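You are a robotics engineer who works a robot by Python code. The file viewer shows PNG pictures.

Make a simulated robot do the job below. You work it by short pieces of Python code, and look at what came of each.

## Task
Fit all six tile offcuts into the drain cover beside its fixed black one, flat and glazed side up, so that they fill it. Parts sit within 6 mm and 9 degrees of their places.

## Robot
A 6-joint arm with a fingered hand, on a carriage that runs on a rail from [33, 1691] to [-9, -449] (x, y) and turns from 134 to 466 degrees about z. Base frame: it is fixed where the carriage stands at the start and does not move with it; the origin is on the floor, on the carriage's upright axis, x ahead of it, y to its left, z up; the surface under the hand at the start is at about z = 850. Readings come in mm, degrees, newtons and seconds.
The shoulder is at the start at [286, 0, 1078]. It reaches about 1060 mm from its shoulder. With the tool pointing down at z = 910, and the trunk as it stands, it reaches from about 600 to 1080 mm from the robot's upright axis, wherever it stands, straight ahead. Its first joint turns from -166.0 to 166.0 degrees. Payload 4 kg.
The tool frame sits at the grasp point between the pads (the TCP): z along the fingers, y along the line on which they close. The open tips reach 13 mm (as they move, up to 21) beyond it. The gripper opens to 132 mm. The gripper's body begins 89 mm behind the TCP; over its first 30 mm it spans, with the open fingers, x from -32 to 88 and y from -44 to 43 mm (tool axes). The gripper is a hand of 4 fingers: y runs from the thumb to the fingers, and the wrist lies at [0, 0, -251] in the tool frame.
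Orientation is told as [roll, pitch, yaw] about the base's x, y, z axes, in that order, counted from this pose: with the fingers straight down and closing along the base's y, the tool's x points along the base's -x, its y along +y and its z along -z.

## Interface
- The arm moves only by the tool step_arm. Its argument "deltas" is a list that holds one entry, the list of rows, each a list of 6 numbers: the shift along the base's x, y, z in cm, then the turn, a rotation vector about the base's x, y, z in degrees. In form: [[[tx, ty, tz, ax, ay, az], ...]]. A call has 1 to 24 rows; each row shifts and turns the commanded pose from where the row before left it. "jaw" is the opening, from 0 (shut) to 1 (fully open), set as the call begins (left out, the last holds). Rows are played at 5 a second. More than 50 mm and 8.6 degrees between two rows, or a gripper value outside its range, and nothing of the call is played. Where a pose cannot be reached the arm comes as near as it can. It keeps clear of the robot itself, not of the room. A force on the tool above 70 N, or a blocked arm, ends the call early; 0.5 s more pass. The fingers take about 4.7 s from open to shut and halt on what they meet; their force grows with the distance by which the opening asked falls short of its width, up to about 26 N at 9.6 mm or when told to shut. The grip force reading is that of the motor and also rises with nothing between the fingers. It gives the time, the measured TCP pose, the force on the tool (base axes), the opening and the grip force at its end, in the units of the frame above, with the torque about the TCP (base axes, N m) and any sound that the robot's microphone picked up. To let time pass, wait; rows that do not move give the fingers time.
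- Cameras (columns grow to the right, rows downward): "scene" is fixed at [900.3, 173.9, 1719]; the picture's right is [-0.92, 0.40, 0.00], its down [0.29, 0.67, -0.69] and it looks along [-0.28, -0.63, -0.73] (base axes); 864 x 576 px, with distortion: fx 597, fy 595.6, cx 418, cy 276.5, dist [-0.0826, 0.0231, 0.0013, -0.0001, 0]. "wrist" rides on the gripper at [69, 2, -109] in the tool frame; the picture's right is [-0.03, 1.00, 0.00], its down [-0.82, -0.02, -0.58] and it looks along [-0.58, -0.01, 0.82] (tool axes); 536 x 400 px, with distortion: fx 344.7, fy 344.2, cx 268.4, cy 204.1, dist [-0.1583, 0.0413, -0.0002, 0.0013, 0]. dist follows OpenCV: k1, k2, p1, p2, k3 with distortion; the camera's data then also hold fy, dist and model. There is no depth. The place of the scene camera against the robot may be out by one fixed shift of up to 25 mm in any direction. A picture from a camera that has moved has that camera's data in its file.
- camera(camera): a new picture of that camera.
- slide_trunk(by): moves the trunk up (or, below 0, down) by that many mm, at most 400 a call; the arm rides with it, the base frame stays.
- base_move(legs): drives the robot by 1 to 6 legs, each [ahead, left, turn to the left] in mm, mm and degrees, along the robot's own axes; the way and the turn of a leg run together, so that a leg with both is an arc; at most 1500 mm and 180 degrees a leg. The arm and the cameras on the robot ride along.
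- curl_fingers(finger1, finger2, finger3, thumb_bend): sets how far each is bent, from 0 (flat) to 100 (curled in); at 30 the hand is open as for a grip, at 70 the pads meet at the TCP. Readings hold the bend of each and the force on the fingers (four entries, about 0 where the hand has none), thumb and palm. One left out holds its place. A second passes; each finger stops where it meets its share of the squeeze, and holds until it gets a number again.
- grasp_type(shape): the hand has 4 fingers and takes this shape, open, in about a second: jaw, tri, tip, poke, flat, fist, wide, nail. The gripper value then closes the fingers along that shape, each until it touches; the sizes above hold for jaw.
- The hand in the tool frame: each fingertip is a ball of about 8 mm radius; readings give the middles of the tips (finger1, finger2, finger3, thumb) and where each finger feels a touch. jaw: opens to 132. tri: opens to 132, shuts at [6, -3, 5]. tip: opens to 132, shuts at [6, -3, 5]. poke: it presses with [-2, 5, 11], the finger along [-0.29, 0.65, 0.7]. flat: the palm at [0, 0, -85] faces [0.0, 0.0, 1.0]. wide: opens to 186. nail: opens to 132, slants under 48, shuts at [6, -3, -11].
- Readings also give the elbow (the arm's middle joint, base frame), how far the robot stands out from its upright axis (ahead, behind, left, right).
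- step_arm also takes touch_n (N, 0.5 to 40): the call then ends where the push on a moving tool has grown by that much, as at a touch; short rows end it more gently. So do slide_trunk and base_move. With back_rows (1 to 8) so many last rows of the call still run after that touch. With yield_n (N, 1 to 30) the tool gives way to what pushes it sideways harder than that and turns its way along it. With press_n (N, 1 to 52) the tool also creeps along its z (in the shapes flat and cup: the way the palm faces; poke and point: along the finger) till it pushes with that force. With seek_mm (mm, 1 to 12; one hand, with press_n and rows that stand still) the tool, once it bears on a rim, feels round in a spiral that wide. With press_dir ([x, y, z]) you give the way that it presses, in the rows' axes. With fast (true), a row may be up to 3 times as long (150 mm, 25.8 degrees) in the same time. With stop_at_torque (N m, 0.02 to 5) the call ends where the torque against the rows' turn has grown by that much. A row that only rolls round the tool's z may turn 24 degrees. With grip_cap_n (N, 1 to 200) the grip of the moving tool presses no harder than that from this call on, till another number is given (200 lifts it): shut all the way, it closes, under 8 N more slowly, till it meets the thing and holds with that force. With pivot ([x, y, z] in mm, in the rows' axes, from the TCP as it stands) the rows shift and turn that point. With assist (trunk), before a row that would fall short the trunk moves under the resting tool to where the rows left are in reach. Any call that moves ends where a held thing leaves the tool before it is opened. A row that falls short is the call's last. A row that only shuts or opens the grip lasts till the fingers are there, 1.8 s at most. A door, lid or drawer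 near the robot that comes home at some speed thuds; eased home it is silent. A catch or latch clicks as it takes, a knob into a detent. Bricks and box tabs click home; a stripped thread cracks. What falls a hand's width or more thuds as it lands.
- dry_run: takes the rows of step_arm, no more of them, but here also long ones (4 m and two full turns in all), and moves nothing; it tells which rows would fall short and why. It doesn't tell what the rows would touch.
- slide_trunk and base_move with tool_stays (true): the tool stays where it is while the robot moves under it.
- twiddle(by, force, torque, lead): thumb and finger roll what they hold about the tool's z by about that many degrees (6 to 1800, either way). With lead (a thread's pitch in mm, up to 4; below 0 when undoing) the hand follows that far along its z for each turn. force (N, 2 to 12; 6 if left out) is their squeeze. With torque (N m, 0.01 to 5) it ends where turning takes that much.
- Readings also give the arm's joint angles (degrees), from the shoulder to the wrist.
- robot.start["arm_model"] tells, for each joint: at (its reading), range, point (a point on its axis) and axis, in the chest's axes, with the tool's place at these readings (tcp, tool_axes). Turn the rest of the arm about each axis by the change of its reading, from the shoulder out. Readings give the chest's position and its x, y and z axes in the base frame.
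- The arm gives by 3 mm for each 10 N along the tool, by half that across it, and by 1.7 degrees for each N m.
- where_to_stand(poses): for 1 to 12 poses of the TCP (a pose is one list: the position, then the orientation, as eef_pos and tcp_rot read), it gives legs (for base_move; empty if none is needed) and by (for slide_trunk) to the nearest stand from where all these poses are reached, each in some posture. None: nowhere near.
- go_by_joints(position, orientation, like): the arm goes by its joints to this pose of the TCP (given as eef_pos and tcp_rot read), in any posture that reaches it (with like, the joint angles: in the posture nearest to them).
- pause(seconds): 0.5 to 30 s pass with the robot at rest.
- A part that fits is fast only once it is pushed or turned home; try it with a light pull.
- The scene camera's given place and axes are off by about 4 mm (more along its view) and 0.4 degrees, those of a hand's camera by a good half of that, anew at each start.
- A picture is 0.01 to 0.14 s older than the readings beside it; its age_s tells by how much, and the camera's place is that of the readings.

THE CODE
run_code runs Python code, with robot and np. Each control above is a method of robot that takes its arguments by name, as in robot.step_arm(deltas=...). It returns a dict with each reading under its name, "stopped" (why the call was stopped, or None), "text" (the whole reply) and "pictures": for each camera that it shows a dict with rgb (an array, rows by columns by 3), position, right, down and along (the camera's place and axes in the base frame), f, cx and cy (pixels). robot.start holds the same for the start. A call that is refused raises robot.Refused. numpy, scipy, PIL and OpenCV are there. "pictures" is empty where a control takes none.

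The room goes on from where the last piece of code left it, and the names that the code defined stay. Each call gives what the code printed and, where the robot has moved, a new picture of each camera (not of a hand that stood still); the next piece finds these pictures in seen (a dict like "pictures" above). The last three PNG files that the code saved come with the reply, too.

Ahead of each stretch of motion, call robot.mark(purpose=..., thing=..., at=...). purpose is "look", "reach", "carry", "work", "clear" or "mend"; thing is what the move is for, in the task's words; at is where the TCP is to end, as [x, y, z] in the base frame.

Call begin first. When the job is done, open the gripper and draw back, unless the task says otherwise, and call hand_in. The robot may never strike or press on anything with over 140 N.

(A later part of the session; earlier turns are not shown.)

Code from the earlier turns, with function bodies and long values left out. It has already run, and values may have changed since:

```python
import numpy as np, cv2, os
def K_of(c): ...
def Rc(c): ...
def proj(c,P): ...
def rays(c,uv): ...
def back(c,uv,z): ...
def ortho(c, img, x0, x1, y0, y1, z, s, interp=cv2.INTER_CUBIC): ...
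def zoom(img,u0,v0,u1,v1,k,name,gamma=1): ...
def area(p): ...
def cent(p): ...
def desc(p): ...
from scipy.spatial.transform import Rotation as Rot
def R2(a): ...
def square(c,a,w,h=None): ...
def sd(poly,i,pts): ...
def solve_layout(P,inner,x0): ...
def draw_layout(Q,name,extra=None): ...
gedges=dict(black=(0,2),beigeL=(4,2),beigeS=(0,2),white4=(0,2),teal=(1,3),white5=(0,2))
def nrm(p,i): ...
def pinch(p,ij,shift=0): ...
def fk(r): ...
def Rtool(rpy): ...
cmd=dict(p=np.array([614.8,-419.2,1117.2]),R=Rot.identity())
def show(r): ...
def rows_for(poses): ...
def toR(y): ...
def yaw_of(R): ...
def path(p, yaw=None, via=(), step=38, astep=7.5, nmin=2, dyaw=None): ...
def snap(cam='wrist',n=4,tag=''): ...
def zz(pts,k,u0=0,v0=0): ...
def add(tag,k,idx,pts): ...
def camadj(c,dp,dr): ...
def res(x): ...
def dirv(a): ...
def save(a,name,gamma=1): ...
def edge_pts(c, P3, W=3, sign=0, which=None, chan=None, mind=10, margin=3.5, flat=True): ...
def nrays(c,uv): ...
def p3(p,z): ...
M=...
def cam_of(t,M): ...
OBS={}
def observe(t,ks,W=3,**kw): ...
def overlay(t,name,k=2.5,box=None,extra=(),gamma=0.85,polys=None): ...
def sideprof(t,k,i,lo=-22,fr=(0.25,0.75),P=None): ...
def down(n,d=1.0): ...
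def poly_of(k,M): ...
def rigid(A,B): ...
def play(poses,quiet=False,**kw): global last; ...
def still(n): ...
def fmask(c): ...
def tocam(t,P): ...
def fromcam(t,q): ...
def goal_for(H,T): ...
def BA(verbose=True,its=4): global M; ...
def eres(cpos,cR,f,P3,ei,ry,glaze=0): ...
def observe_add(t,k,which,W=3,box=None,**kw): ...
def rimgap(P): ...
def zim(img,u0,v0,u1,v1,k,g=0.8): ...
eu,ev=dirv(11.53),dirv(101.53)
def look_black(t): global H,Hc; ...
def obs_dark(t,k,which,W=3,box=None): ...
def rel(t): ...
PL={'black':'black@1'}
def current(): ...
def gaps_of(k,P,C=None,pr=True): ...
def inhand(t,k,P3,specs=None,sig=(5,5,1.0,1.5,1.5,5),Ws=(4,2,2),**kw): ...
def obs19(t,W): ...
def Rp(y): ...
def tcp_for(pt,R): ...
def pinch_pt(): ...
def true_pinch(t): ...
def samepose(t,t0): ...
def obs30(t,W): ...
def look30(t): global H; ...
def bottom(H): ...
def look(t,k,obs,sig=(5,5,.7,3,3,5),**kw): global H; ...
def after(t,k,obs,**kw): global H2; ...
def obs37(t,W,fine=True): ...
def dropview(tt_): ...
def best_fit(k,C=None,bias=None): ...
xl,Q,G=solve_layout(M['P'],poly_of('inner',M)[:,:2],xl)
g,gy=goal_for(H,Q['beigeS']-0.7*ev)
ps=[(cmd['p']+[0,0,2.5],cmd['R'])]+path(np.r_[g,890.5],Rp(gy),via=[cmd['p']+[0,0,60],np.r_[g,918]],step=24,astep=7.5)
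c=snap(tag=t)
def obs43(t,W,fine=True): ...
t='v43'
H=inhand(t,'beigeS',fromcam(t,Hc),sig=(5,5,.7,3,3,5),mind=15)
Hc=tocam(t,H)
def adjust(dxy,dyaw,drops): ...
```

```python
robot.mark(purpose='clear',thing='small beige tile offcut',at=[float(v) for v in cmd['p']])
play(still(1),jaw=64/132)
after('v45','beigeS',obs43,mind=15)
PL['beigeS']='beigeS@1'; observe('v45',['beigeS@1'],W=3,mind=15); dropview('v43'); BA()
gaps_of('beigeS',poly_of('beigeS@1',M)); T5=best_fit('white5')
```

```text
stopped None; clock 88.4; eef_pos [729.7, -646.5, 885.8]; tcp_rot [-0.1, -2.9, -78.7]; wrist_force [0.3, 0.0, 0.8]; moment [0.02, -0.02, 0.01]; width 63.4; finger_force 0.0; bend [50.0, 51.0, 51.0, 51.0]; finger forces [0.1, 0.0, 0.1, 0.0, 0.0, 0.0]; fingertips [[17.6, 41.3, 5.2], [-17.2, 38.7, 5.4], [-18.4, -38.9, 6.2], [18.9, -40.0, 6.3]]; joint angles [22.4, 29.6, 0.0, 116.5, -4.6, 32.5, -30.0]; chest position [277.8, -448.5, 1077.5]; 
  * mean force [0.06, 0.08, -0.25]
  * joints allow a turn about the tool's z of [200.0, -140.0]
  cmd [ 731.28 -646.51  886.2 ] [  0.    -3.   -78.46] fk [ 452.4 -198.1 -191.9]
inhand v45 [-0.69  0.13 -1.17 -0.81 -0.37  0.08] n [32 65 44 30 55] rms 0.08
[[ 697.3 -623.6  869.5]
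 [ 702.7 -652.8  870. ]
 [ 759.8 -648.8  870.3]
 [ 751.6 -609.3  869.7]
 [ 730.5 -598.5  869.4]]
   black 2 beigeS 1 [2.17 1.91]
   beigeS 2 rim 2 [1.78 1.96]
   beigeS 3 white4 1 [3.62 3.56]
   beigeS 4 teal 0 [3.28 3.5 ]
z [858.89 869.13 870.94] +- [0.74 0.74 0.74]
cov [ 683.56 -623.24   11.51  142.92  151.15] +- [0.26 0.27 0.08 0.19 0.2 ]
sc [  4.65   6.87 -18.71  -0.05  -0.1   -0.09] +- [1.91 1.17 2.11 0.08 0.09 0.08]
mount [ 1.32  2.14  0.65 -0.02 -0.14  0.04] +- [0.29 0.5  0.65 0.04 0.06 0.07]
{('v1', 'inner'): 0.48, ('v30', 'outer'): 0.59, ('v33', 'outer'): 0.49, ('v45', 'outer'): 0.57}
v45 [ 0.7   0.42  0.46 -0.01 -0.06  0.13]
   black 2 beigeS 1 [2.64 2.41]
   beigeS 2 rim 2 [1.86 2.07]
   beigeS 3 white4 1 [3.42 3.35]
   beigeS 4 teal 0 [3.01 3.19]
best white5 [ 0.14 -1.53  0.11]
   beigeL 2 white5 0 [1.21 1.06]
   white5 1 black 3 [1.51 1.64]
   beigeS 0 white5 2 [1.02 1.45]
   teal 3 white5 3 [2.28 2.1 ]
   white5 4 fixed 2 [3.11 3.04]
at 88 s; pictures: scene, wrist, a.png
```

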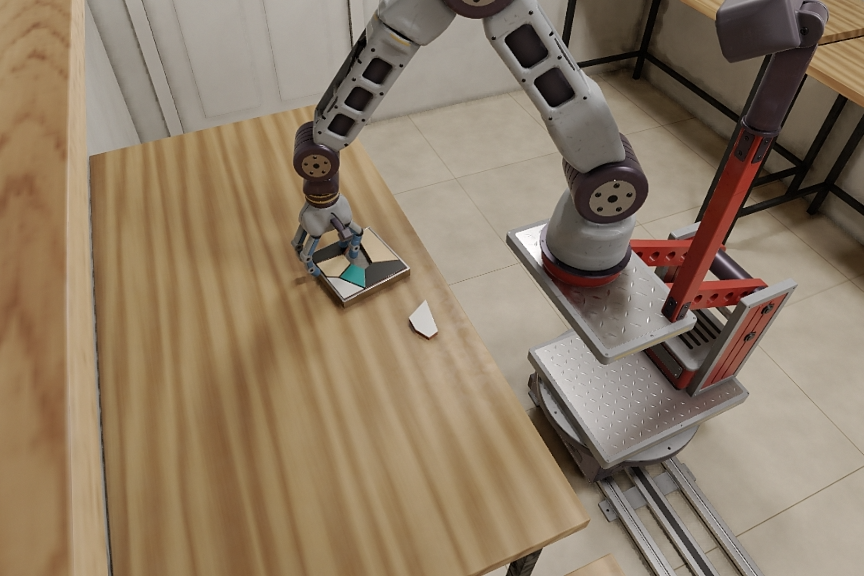

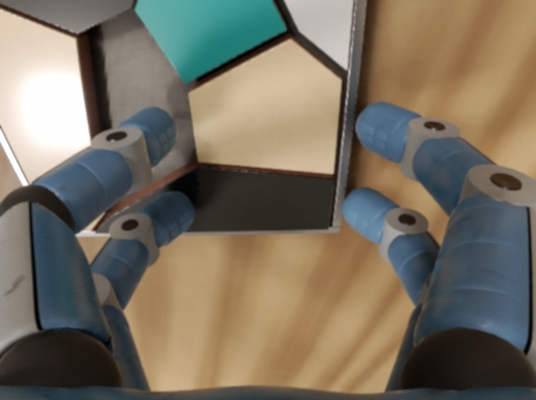

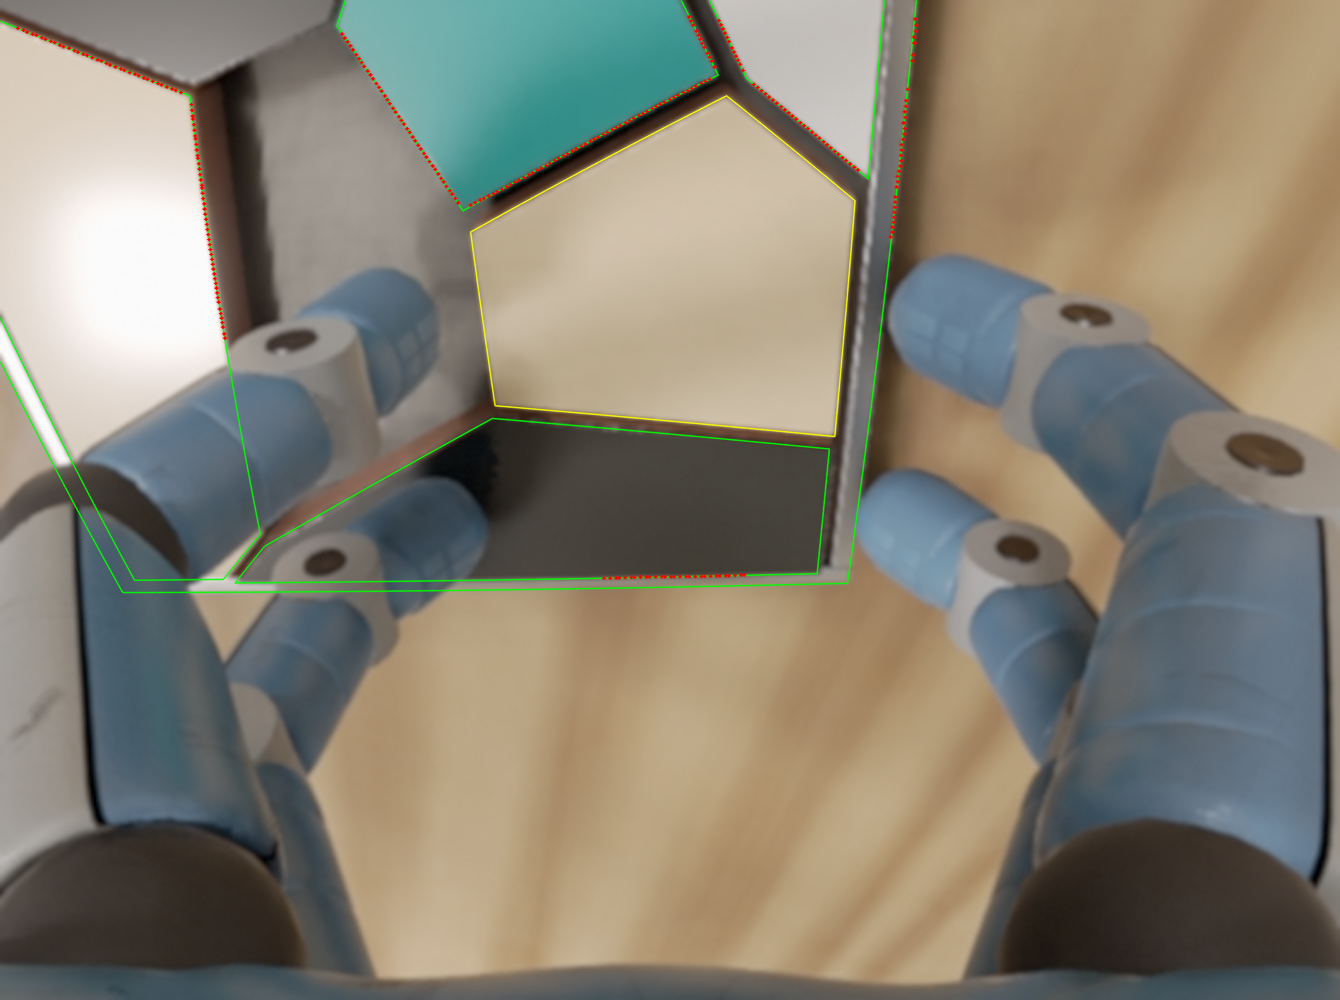

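```python
TH=np.array([-18.7,-40,-6.]); R0=cmd['R']; th0=cmd['p']+R0.apply(TH); err=true_pinch('v45')-pinch_pt(); print(th0,err)
BL=poly_of('beigeL@1',M)[:,:2]; nL=nrm(BL,2); e0=BL[2]+(BL[3]-BL[2])*((-645-BL[2,1])/(BL[3,1]-BL[2,1])); print(e0,nL)
yw=yaw_of(R0); ps=[]
th1=np.r_[e0+11*nL,875.4]
for f,fr in((0.15,0.35),(0.5,0.75),(0.85,1),(1,1)):
    R=Rot.from_euler('xyz',[5*fr,-3-9*fr,yw],degrees=True); ps.append((th0+(th1-th0)*f-R.apply(TH),R))
for d in(1.3,2.5,3.5): ps.append((th1-np.r_[d*nL,0]-R.apply(TH),R))
for q,R in ps: print([(q+R.apply(v)).round(1).tolist() for v in([-18,41,-5],[18,39,-5.4],[18,-39,-6],TH)])
robot.mark(purpose='work',thing='long beige tile offcut',at=[float(v) for v in ps[-1][0]])
play(ps,touch_n=3)
t='v46'; c=snap(tag=t)
M['placed']['beigeL@2']=M['placed']['beigeL@1'].copy()
for W in(6,2):
    observe(t,[('beigeS@1',[0,1,2,4]),('teal@1',[0,3]),('beigeL@2',[2,3])],W=W,mind=25); observe(t,[('black@1',[0])],W=min(W,3)); BA(W==2,3)
gaps_of('beigeL',poly_of('beigeL@2',M)); overlay(t,'a.png',extra=[poly_of('inner',M)],gamma=0.7)
```

```text
[ 688.41632165 -636.51852671  879.22954041] [-0.52038673 -0.79706059 -0.74756909]
[ 657.87104844 -645.        ] [0.99956445 0.02951117]
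[[764.8, -621.9, 882.2], [770.1, -657.4, 885.6], [693.8, -673.3, 882.6], [685.5, -637.7, 878.7]]
[[757.7, -624.1, 883.6], [762.9, -659.3, 889.2], [686.9, -675.8, 883.6], [678.6, -640.6, 877.3]]
[[750.6, -626.4, 884.0], [755.7, -661.4, 890.9], [680.0, -678.4, 883.7], [671.8, -643.5, 876.0]]
[[747.6, -627.6, 883.4], [752.8, -662.6, 890.3], [677.0, -679.6, 883.1], [668.9, -644.7, 875.4]]
[[746.3, -627.6, 883.4], [751.5, -662.6, 890.3], [675.7, -679.7, 883.1], [667.6, -644.7, 875.4]]
[[745.1, -627.7, 883.4], [750.3, -662.7, 890.3], [674.5, -679.7, 883.1], [666.4, -644.7, 875.4]]
[[744.1, -627.7, 883.4], [749.3, -662.7, 890.3], [673.5, -679.7, 883.1], [665.4, -644.8, 875.4]]
stopped None; clock 90.4; eef_pos [706.4, -653.5, 888.7]; tcp_rot [4.9, -11.7, -78.5]; wrist_force [0.7, 0.0, -0.3]; moment [-0.01, 0.01, 0.03]; width 63.0; finger_force 0.1; bend [50.0, 51.0, 51.0, 52.0]; finger forces [0.0, 0.0, 0.1, 0.0, 0.2, 0.0]; fingertips [[18.4, 41.1, 5.2], [-18.1, 40.2, 5.0], [-17.6, -39.4, 5.9], [18.9, -40.0, 6.3]]; joint angles [21.7, 24.7, 0.0, 126.9, -22.3, 19.0, -13.2]; chest position [277.8, -448.5, 1077.5]; 
  * joints allow a turn about the tool's z of [180.0, -160.0]
  cmd [ 707.16 -652.91  888.54] [  5.   -12.   -78.46] fk [ 429.  -204.1 -188.2]
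z [858.8  869.05 870.85] +- [0.72 0.73 0.73]
cov [ 683.59 -623.21   11.51  142.9   151.13] +- [0.26 0.27 0.08 0.19 0.19]
sc [  4.66   6.81 -18.89  -0.04  -0.1   -0.09] +- [1.91 1.17 2.1  0.08 0.09 0.08]
mount [ 1.33  2.1   0.78 -0.02 -0.14  0.04] +- [0.29 0.49 0.64 0.04 0.06 0.06]
{('v1', 'inner'): 0.47, ('v30', 'outer'): 0.59, ('v33', 'outer'): 0.48, ('v45', 'outer'): 0.58}
v46 [-0.27 -0.98 -0.29 -0.02  0.02  0.04]
   beigeL 4 rim 0 [1.62 2.2 ]
   beigeL 0 rim 1 [1.1  1.25]
   beigeL 3 fixed 1 [1.85 2.03]
   beigeL 1 black 4 [2.27 2.07]
at 90 s; pictures: scene, wrist, a.png
```

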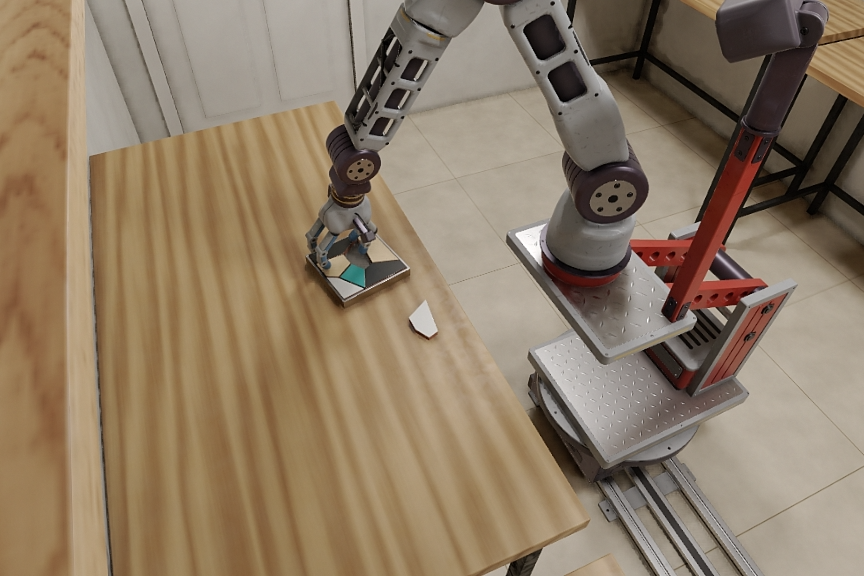

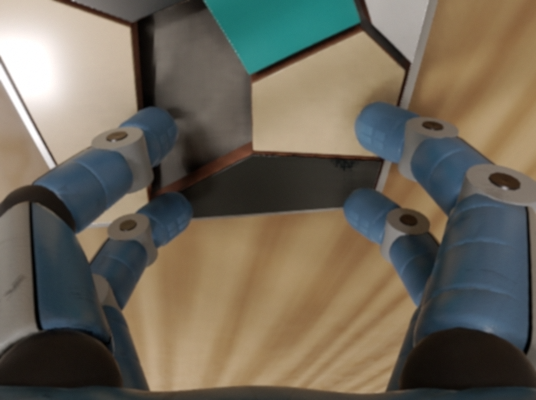

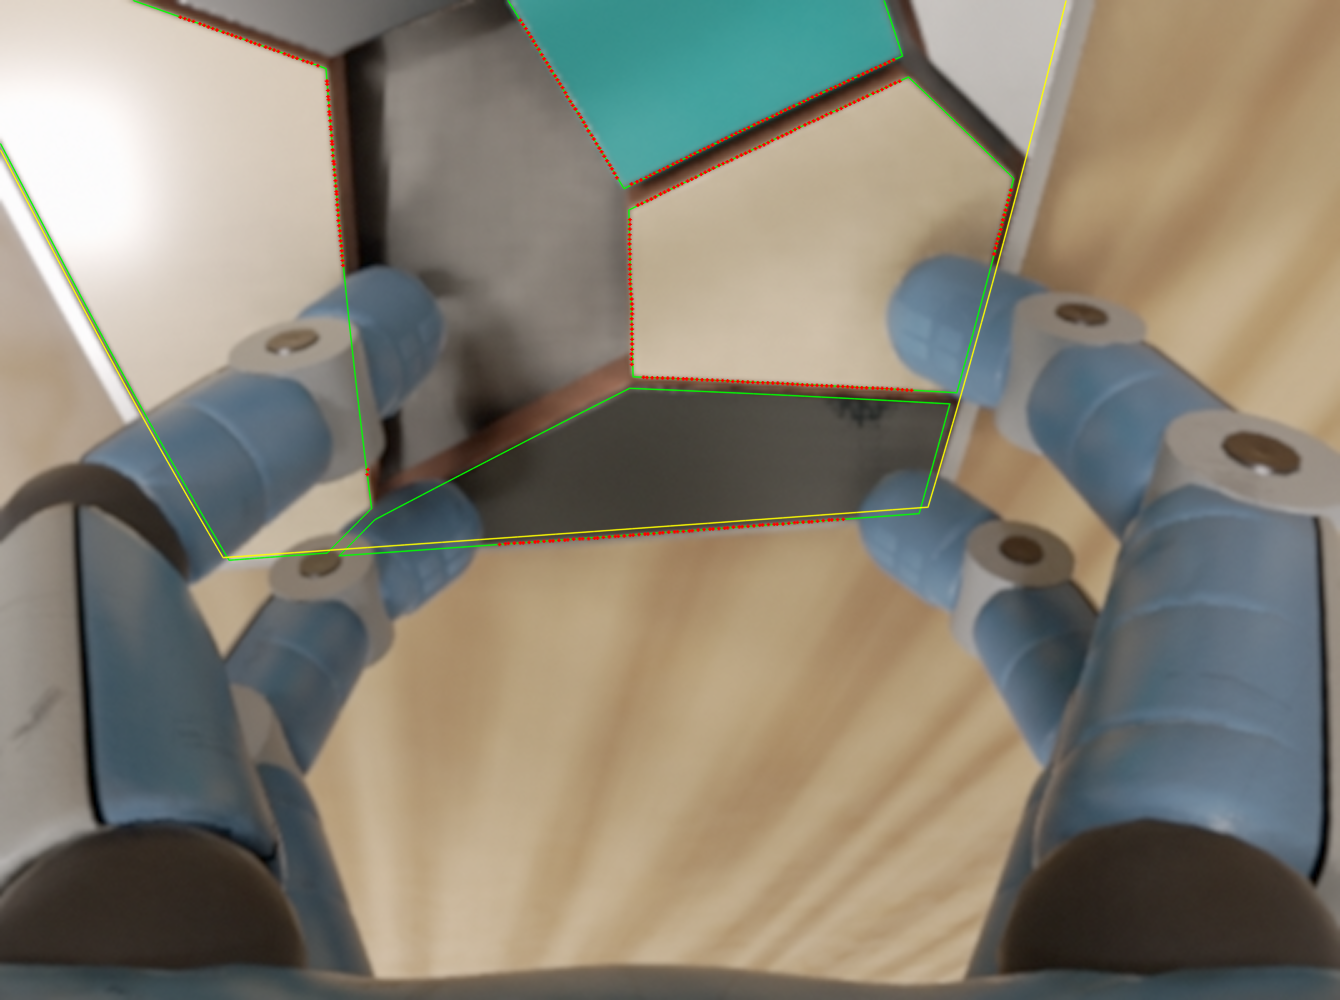

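```python
play([(cmd['p']-np.r_[d*nL,0],cmd['R']) for d in(1,1.9,2.6)],touch_n=3)
t='v47'; c=snap(tag=t)
OBS[('v46','beigeL@1')]=OBS.pop(('v46','beigeL@2'))
for W in(7,2):
    observe(t,[('beigeS@1',[0,1,2,4]),('teal@1',[0,3]),('beigeL@2',[2,3])],W=W,mind=25); observe(t,[('black@1',[0])],W=min(W,3)); BA(W==2,3)
PL['beigeL']='beigeL@2'
gaps_of('beigeL',poly_of('beigeL@2',M)); overlay(t,'a.png',extra=[poly_of('inner',M)],gamma=0.7); T5=best_fit('white5')
```

```text
stopped None; clock 91.4; eef_pos [703.2, -652.7, 887.6]; tcp_rot [4.9, -11.7, -78.5]; wrist_force [2.4, -1.0, 2.1]; moment [0.01, 0.06, 0.0]; width 63.1; finger_force 0.0; bend [50.0, 51.0, 51.0, 50.0]; finger forces [0.0, 0.0, 0.1, 0.0, 2.4, 0.0]; fingertips [[18.4, 41.1, 5.2], [-18.1, 40.2, 5.0], [-17.6, -39.4, 5.9], [19.0, -38.8, 5.4]]; joint angles [21.8, 24.6, 0.0, 127.4, -22.6, 18.6, -13.0]; chest position [277.8, -448.5, 1077.5]; 
  * touch [None, None, None, [23.5, -45.1, 8.0]]
  * joints allow a turn about the tool's z of [180.0, -160.0]
  cmd [ 704.56 -652.98  888.54] [  5.   -12.   -78.46] fk [ 426.2 -203.6 -189.4]
z [858.82 869.07 870.88] +- [0.72 0.72 0.72]
cov [ 683.59 -623.21   11.51  142.9   151.13] +- [0.26 0.26 0.08 0.19 0.19]
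sc [  4.67   6.8  -18.91  -0.05  -0.09  -0.09] +- [1.91 1.17 2.09 0.08 0.09 0.08]
mount [ 1.31  2.11  0.77 -0.02 -0.14  0.04] +- [0.29 0.49 0.63 0.04 0.06 0.06]
{('v1', 'inner'): 0.48, ('v30', 'outer'): 0.59, ('v33', 'outer'): 0.48, ('v45', 'outer'): 0.59}
v47 [-0.22  0.02 -0.27  0.02 -0.01 -0.02]
   beigeL 4 rim 0 [-0.41  0.72]
   beigeL 0 rim 1 [1.1  1.35]
   beigeL 3 fixed 1 [2.52 2.95]
   beigeL 1 black 4 [3.39 3.26]
best white5 [-0.74 -1.25  0.36]
   beigeL 2 white5 0 [1.99 2.03]
   white5 1 black 3 [2.1  2.47]
   beigeS 0 white5 2 [1.97 2.23]
   teal 3 white5 3 [3.   2.67]
   white5 4 fixed 2 [2.39 2.41]
at 91 s; pictures: scene, wrist, a.png
```

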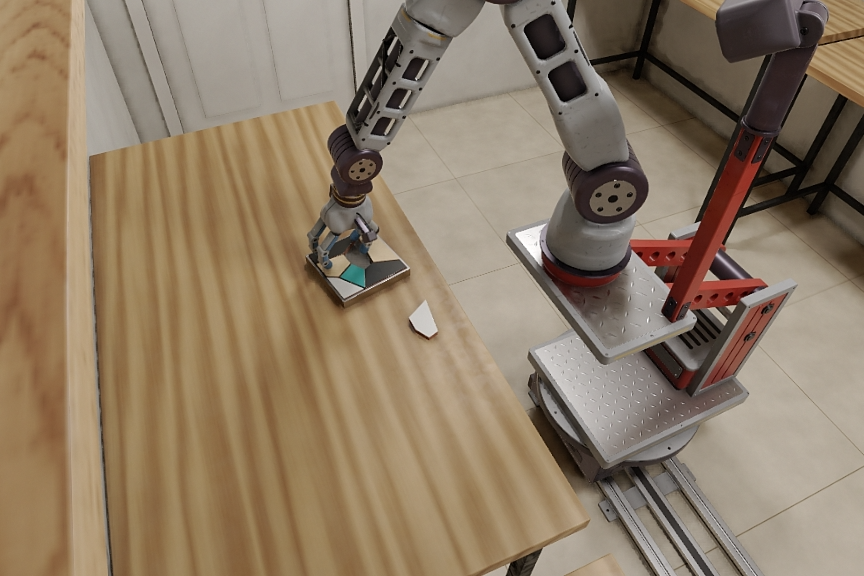

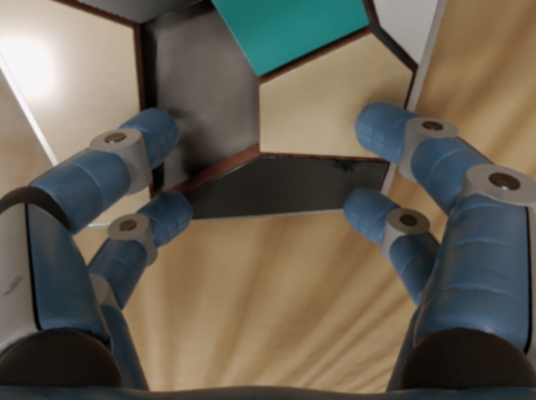

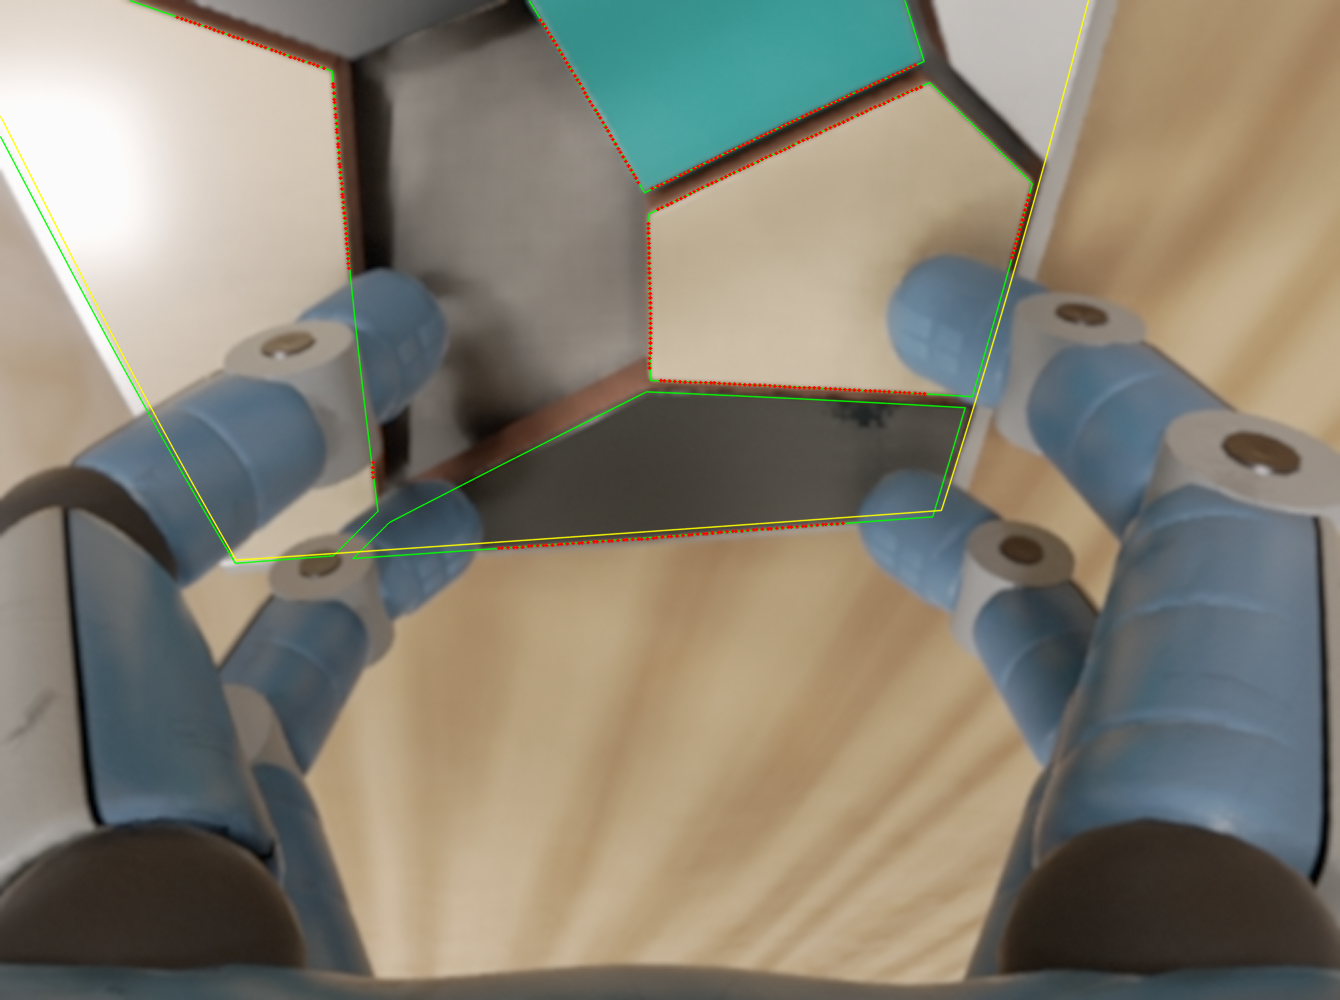

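```python
dropview('v46'); dropview('v44')
m,y,w,a,b=pinch(M['P']['white5'],gedges['white5'],shift=10.5); g=m-18*dirv(y); print(m,y,w,((M['P']['white5']-g)@R2(y)).round(1))
pre=np.r_[g-14*dirv(y),902]
p0,R0=cmd['p'].copy(),cmd['R']
first=[(p0+np.r_[2.5*nL,2],R0),(p0+np.r_[3*nL,12],R0)]
cmd['p']=first[-1][0]; rest=path(pre,y,via=[cmd['p']+[0,0,45],np.r_[pre[:2],935]],step=30); cmd['p']=p0
ps=first+rest; print(len(ps),robot.dry_run(deltas=[rows_for(ps+[(np.r_[g,866],toR(y))])])['text'])
robot.mark(purpose='reach',thing='five-sided white tile offcut',at=[float(v) for v in pre])
play(ps,jaw=56/132)
t='v48'; c=snap(tag=t); cs=snap('scene',tag='s48',n=6)
for W in(5,2): observe(t,['white5'],W=W); BA(W==2,3)
overlay(t,'a.png',extra=[poly_of(k,M) for k in ('white5','outer',*PL.values())])
```

```text
[ 622.57376858 -453.98549846] -93.80485755756041 41.7612312416318 [[-25.3 -17.9]
 [ 53.3 -23.3]
 [ 22.6  21.2]
 [ -7.7  19.1]
 [-33.1   2.8]]
13 every row is in reach
fingertips at the last pose, as now bent (base frame): [[664.0, -420.0, 861.0], [662.0, -456.0, 861.0], [582.0, -451.0, 860.0], [585.0, -414.0, 861.0]]
stopped None; clock 94.3; eef_pos [623.8, -422.5, 902.7]; tcp_rot [0.2, -0.3, -93.6]; wrist_force [-0.7, -0.9, 0.7]; moment [-0.03, 0.0, 0.03]; width 55.3; finger_force 0.1; bend [53.0, 53.0, 53.0, 54.0]; finger forces [0.0, 0.0, 0.0, 0.0, 0.0, 0.0]; fingertips [[18.1, 36.0, 4.4], [-17.8, 36.1, 5.7], [-17.9, -35.7, 5.4], [18.9, -35.9, 6.2]]; joint angles [-4.7, 15.2, 0.0, 139.5, -0.6, 25.2, 8.7]; chest position [277.7, -448.5, 1077.6]; 
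  * joints allow a turn about the tool's z of [160.0, -180.0]
  cmd [ 624.7  -422.06  902.  ] [  0.    0.  -93.8] fk [ 346.1   27.4 -175.4]
z [858.9  869.16 870.96] +- [0.73 0.73 0.73]
cov [ 683.61 -623.24   11.51  142.92  151.16] +- [0.26 0.27 0.08 0.18 0.19]
sc [  4.74   6.89 -18.72  -0.05  -0.1   -0.09] +- [1.89 1.14 2.08 0.08 0.09 0.07]
mount [ 1.29  2.18  0.65 -0.02 -0.14  0.04] +- [0.29 0.49 0.64 0.04 0.06 0.06]
{('v1', 'inner'): 0.48, ('v30', 'outer'): 0.59, ('v33', 'outer'): 0.49, ('v45', 'outer'): 0.57}
v48 [-0.28 -0.33  0.72 -0.06  0.03 -0.  ]
at 94 s; pictures: scene, wrist, a.png
```

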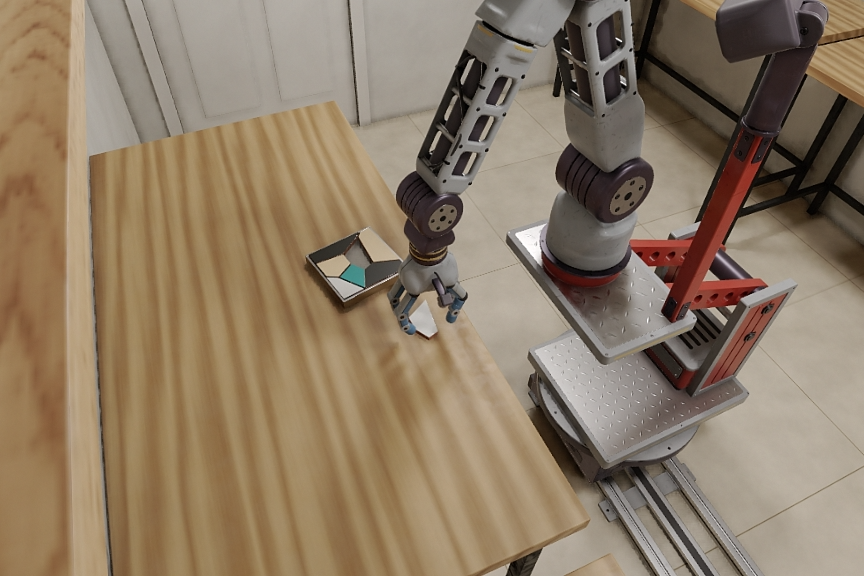

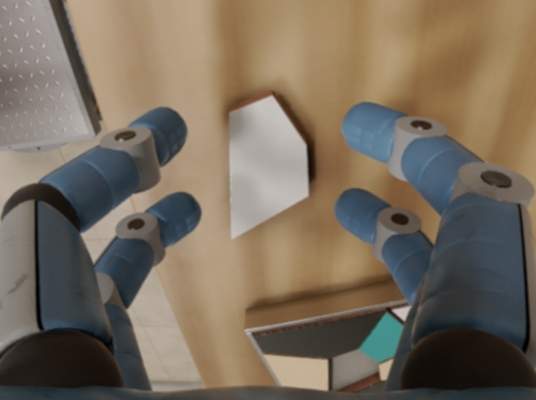

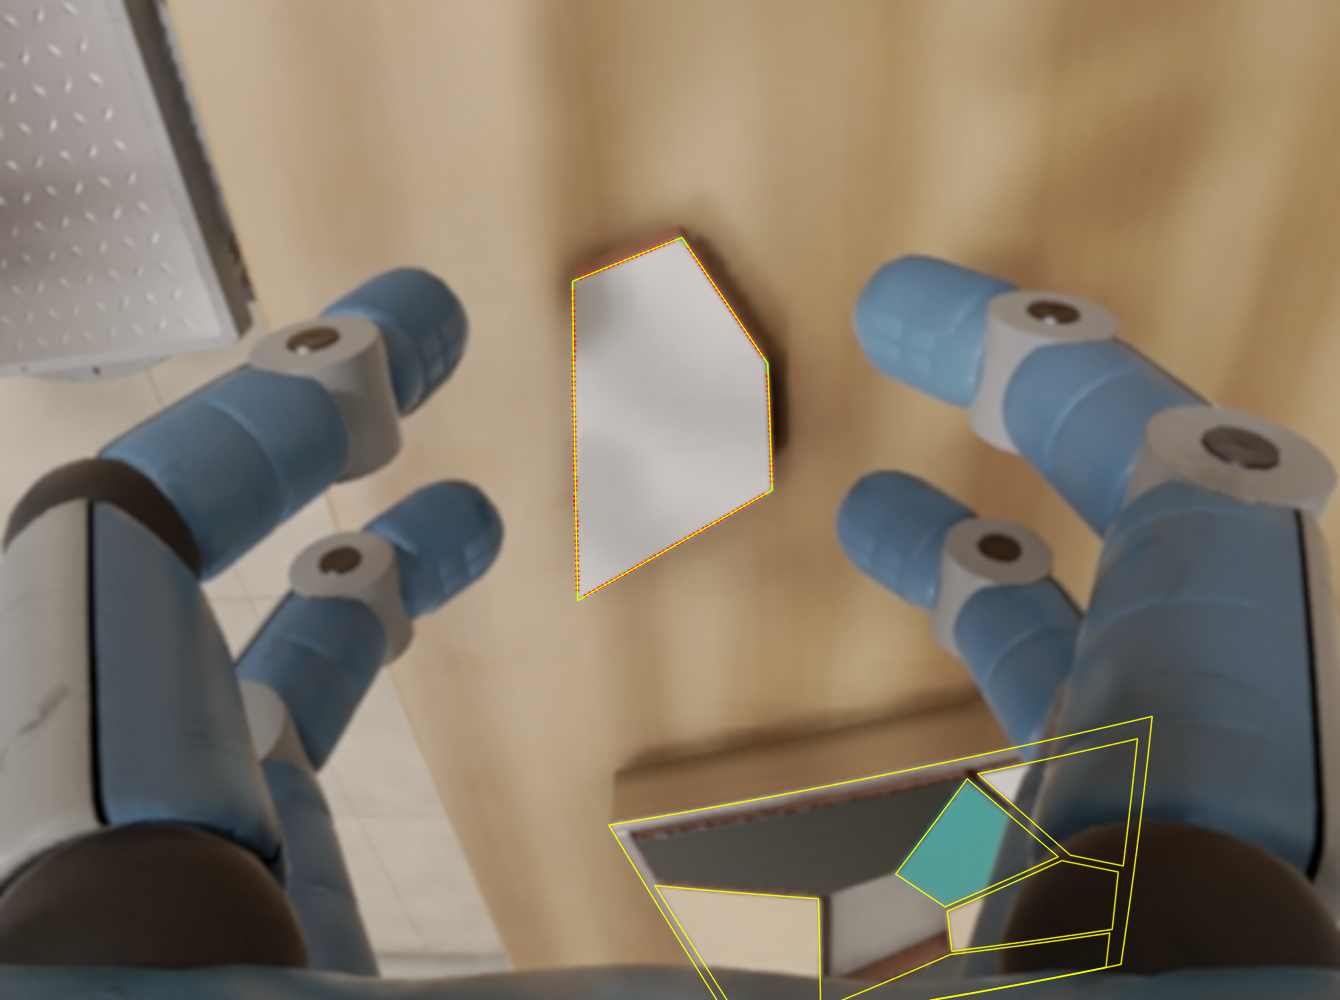

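```python
m,y,w,a,b=pinch(M['P']['white5'],gedges['white5'],shift=10.5); y+=4; g=m-18*dirv(y); print(m,y,w,((M['P']['white5']-g)@R2(y)).round(1))
robot.mark(purpose='reach',thing='five-sided white tile offcut',at=[float(g[0]),float(g[1]),866])
play(path(np.r_[g+0.5*dirv(y+90),866],y,via=[np.r_[g,886]],step=12,nmin=4),jaw=50/132)
t='v49'; c=snap(tag=t); print(c['position'])
for W in(6,2): observe(t,['white5'],W=W); BA(W==2,3)
print(rel(t),cam_of(t,M)['position']); overlay(t,'a.png')
```

```text
[ 622.65375985 -454.00670523] -89.7748261020055 41.84371462983415 [[-26.5 -14.7]
 [ 51.4 -25.8]
 [ 24.   20.9]
 [ -6.2  20.8]
 [-32.8   6.2]]
stopped None; clock 95.9; eef_pos [620.8, -435.3, 866.6]; tcp_rot [0.0, -0.1, -89.7]; wrist_force [0.1, -0.6, -0.6]; moment [0.01, 0.04, -0.01]; width 50.4; finger_force 0.0; bend [55.0, 55.0, 55.0, 55.0]; finger forces [0.1, 0.1, 0.0, 0.1, 0.1, 0.0]; fingertips [[18.2, 33.4, 5.6], [-17.6, 32.8, 4.7], [-17.4, -33.3, 4.8], [19.4, -32.0, 4.2]]; joint angles [-2.2, 20.6, 0.0, 140.9, -0.3, 18.6, 2.2]; chest position [277.8, -448.5, 1077.5]; 
  * joints allow a turn about the tool's z of [170.0, -170.0]
  cmd [ 623.08 -436.    866.  ] [  0.     0.   -89.77] fk [ 343.3   12.8 -212.4]
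[ 623. -366.  975.]
z [858.9  869.16 870.96] +- [0.73 0.73 0.73]
cov [ 683.6  -623.23   11.52  142.94  151.17] +- [0.26 0.26 0.07 0.18 0.19]
sc [  4.67   6.98 -18.59  -0.05  -0.1   -0.09] +- [1.89 1.12 2.07 0.08 0.09 0.07]
mount [ 1.3   2.18  0.63 -0.02 -0.14  0.04] +- [0.29 0.49 0.64 0.04 0.06 0.06]
{('v1', 'inner'): 0.48, ('v30', 'outer'): 0.59, ('v33', 'outer'): 0.49, ('v45', 'outer'): 0.57}
v49 [ 0.42 -0.08  0.1  -0.02 -0.01  0.  ]
[-67.8   1.9 109.9] [ 624.68374387 -368.24554486  975.85230859]
at 96 s; pictures: scene, wrist, a.png
```

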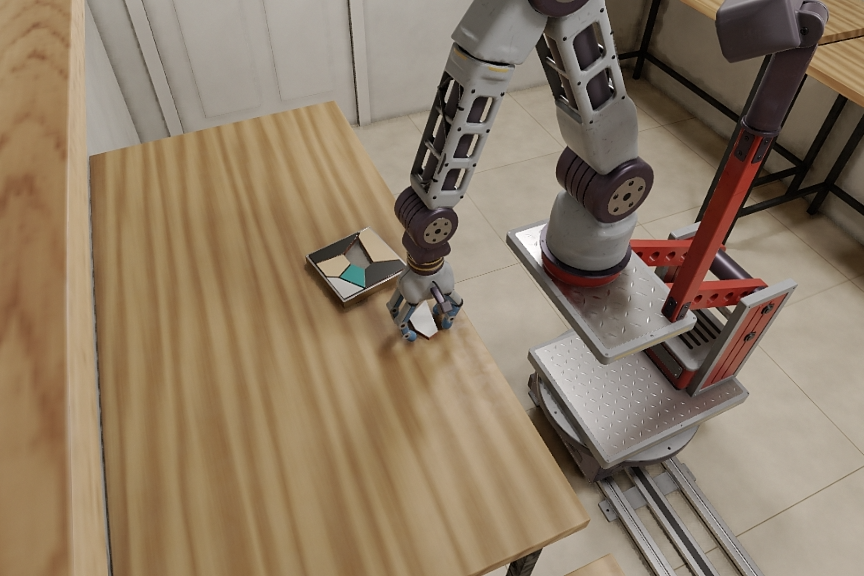

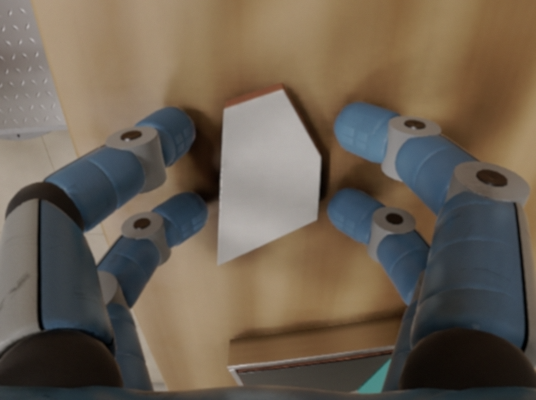

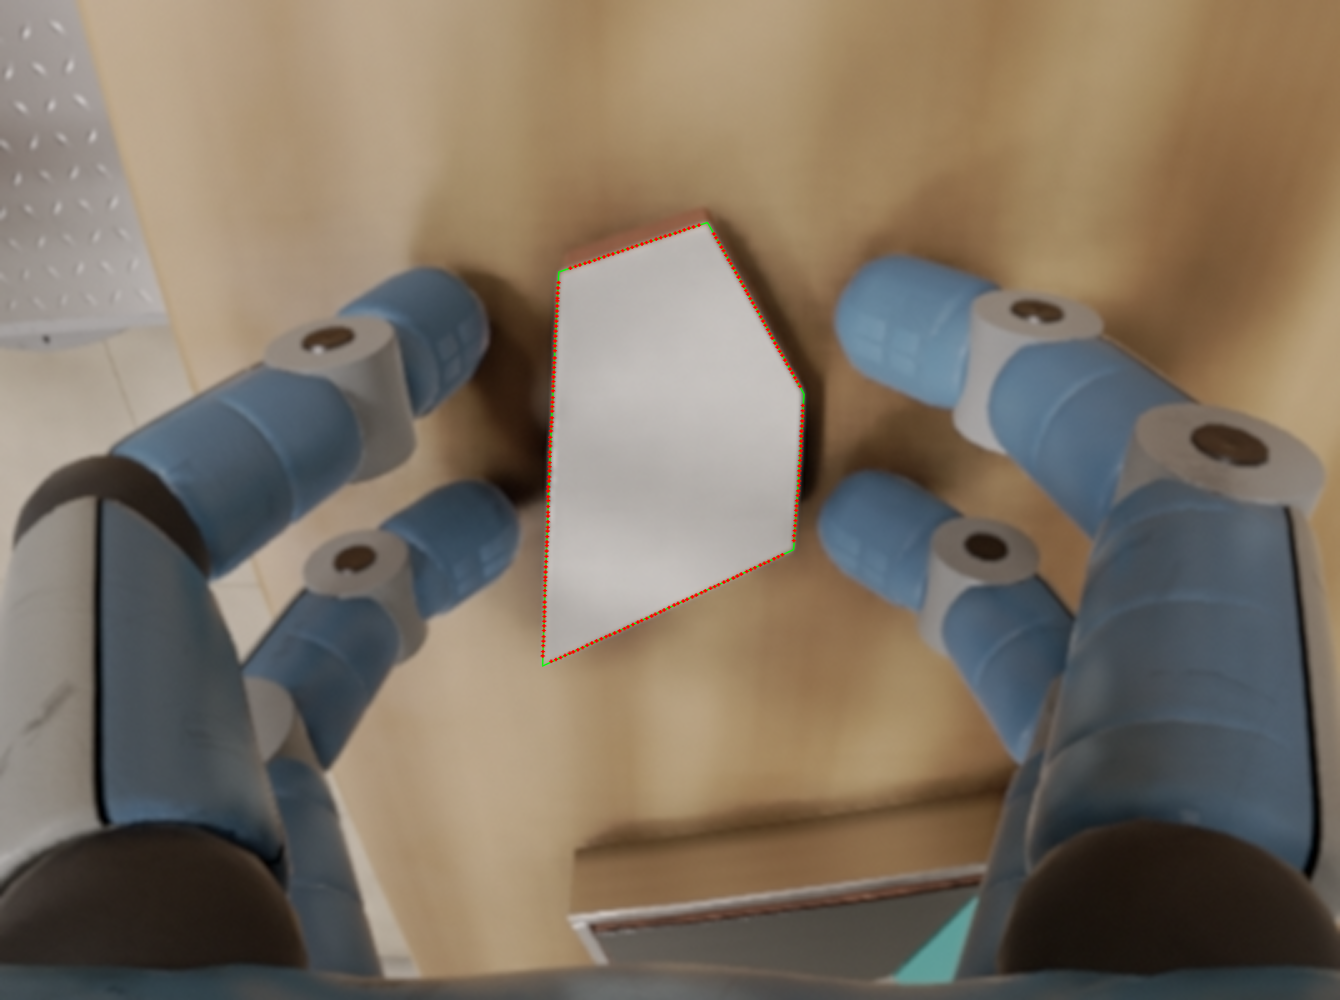

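```python
q=cmd['p']+np.r_[-0.5*dirv(y),0.3]
play([(q,cmd['R'])]*7,jaw=0,grip_cap_n=8)
t='v50'; c=snap(tag=t); print(c['position']); samepose(t,'v49')
H=inhand(t,'white5',poly_of('white5',M),sig=(5,5,1,1,1,5),Ws=(6,2,2)); Hc=tocam(t,H); overlay(t,'a.png',extra=[H]); M['dv'].pop(t)
xl,Q,G=solve_layout(M['P'],poly_of('inner',M)[:,:2],xl); print(xl.round(2)); T5=best_fit('white5')
```

```text
stopped None; clock 98.7; eef_pos [620.9, -434.8, 867.0]; tcp_rot [0.0, -0.1, -89.7]; wrist_force [-0.1, -0.6, -0.8]; moment [0.01, 0.05, -0.02]; width 28.2; finger_force 8.2; bend [62.0, 58.0, 60.0, 63.0]; finger forces [5.8, 6.8, 6.4, 0.1, 6.7, 0.0]; fingertips [[18.8, 21.6, 5.6], [-17.9, 27.1, 5.5], [-18.4, -25.3, 5.4], [19.6, -18.0, 4.0]]; joint angles [-2.3, 20.5, 0.0, 140.8, -0.4, 18.6, 2.4]; chest position [277.8, -448.5, 1077.5]; 
  * mean force [0.06, 0.26, -0.2]
  * touch [[15.6, 17.1, 6.1], [-18.1, 21.5, 5.9], [-18.5, -19.9, 6.3], [18.1, -13.2, 5.5]]
  * joints allow a turn about the tool's z of [170.0, -170.0]
  cmd [ 623.08 -435.5   866.3 ] [  0.     0.   -89.77] fk [ 344.7   13.3 -211.5]
[ 623.7 -365.4  975.5]
inhand v50 [ 1.45 -1.08  0.12  0.59  0.28 -2.65] n [30 52 10 11 28] rms 0.11
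[ 715.41 -672.6    52.92  636.44 -647.22  110.33  729.05 -627.99    4.45  727.81 -568.47  -32.23  701.28 -589.6    84.74  676.31 -639.42    9.5     1.64
    1.73]
best white5 [-0.83 -1.34  0.41]
   beigeL 2 white5 0 [1.98 2.05]
   white5 1 black 3 [2.13 2.43]
   beigeS 0 white5 2 [1.99 2.17]
   teal 3 white5 3 [3.19 2.83]
   white5 4 fixed 2 [2.3  2.59]
at 99 s; pictures: scene, wrist, a.png
```

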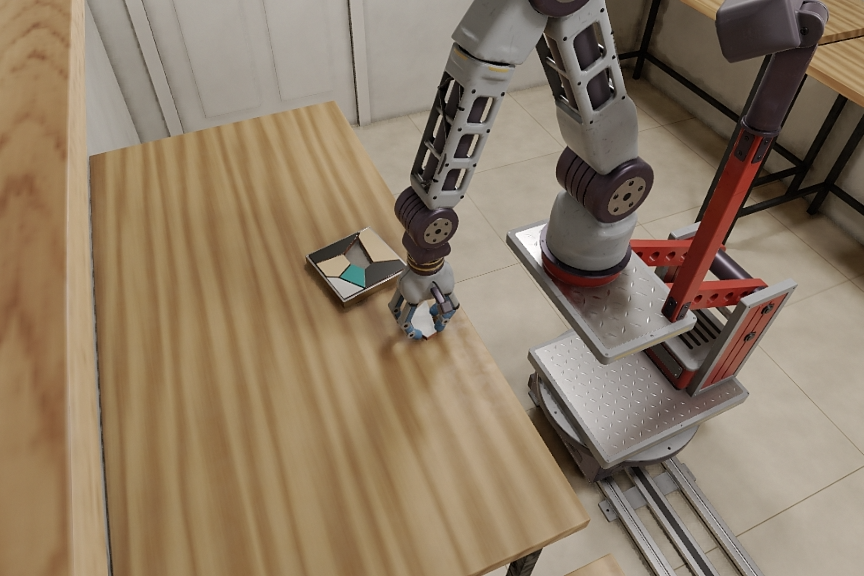

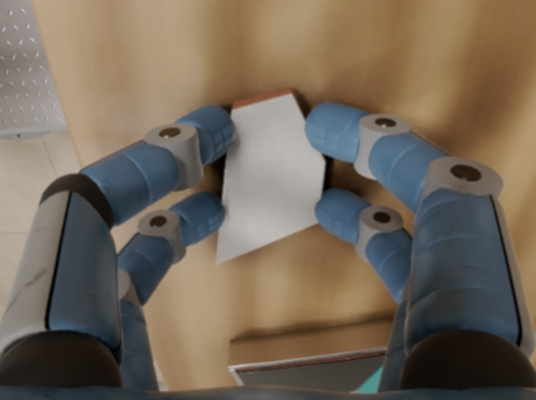

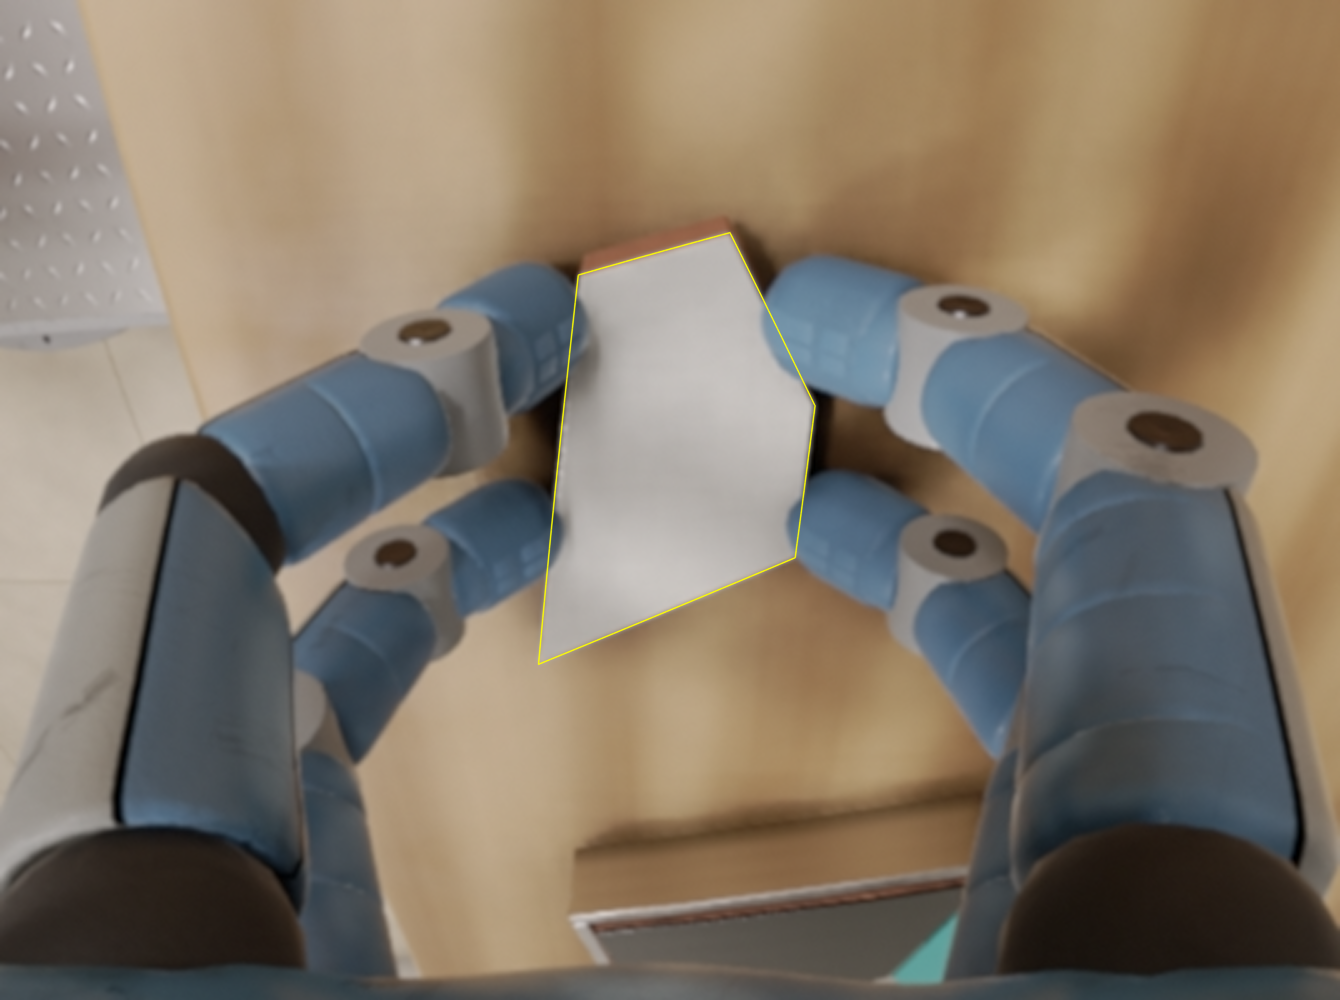

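```python
g,gy=goal_for(H,T5); print(g,gy)
robot.mark(purpose='carry',thing='five-sided white tile offcut',at=[float(g[0]),float(g[1]),886])
ps=[(cmd['p']+[0,0,2.5],cmd['R'])]+path(np.r_[g,891],gy,via=[cmd['p']+[0,0,75],np.r_[g,918]],step=24,astep=7.5); print(len(ps),[q[0].round(0) for q in ps])
play(ps)
t='v51'; c=snap(tag=t); print(c['position'])
H=inhand(t,'white5',fromcam(t,Hc),sig=(5,5,1,2,2,5))
overlay(t,'a.png',extra=[poly_of(k,M) for k in('inner','outer','fixed',*PL.values())]+[H])
```

```text
[ 674.74627001 -631.97946383] -77.21621382730996
13 [array([ 623., -436.,  869.]), array([ 623., -436.,  873.]), array([ 625., -442.,  887.]), array([ 629., -459.,  902.]), array([ 635., -481.,  911.]), array([ 641., -503.,  915.]), array([ 647., -526.,  917.]), array([ 653., -549.,  917.]), array([ 659., -571.,  915.]), array([ 665., -594.,  911.]), array([ 670., -616.,  904.]), array([ 674., -629.,  897.]), array([ 675., -632.,  891.])]
stopped None; clock 101.8; eef_pos [673.5, -631.0, 889.7]; tcp_rot [0.0, -0.2, -76.8]; wrist_force [0.4, -0.3, -1.3]; moment [0.0, 0.02, 0.0]; width 27.9; finger_force 7.8; bend [62.0, 58.0, 60.0, 63.0]; finger forces [6.1, 6.5, 6.0, 0.1, 6.8, 0.1]; fingertips [[18.8, 21.6, 5.6], [-17.9, 27.1, 5.5], [-18.4, -25.3, 5.4], [19.6, -18.0, 4.0]]; joint angles [24.7, 24.5, 0.0, 125.5, -0.3, 29.9, -37.5]; chest position [277.8, -448.5, 1077.5]; 
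  * touch [[16.0, 17.1, 4.9], [-17.6, 21.9, 5.7], [-18.8, -19.7, 6.1], [17.9, -12.9, 5.1]]
  * joints allow a turn about the tool's z of [210.0, -130.0]
  cmd [ 674.75 -631.98  891.  ] [  0.     0.   -77.22] fk [ 395.3 -182.5 -187.7]
[ 658.2 -562.6  999.7]
inhand v51 [ 0.03 -0.15 -0.22  0.34 -0.33 -0.12] n [31 51  9  8 28] rms 0.13
at 102 s; pictures: scene, wrist, a.png
```

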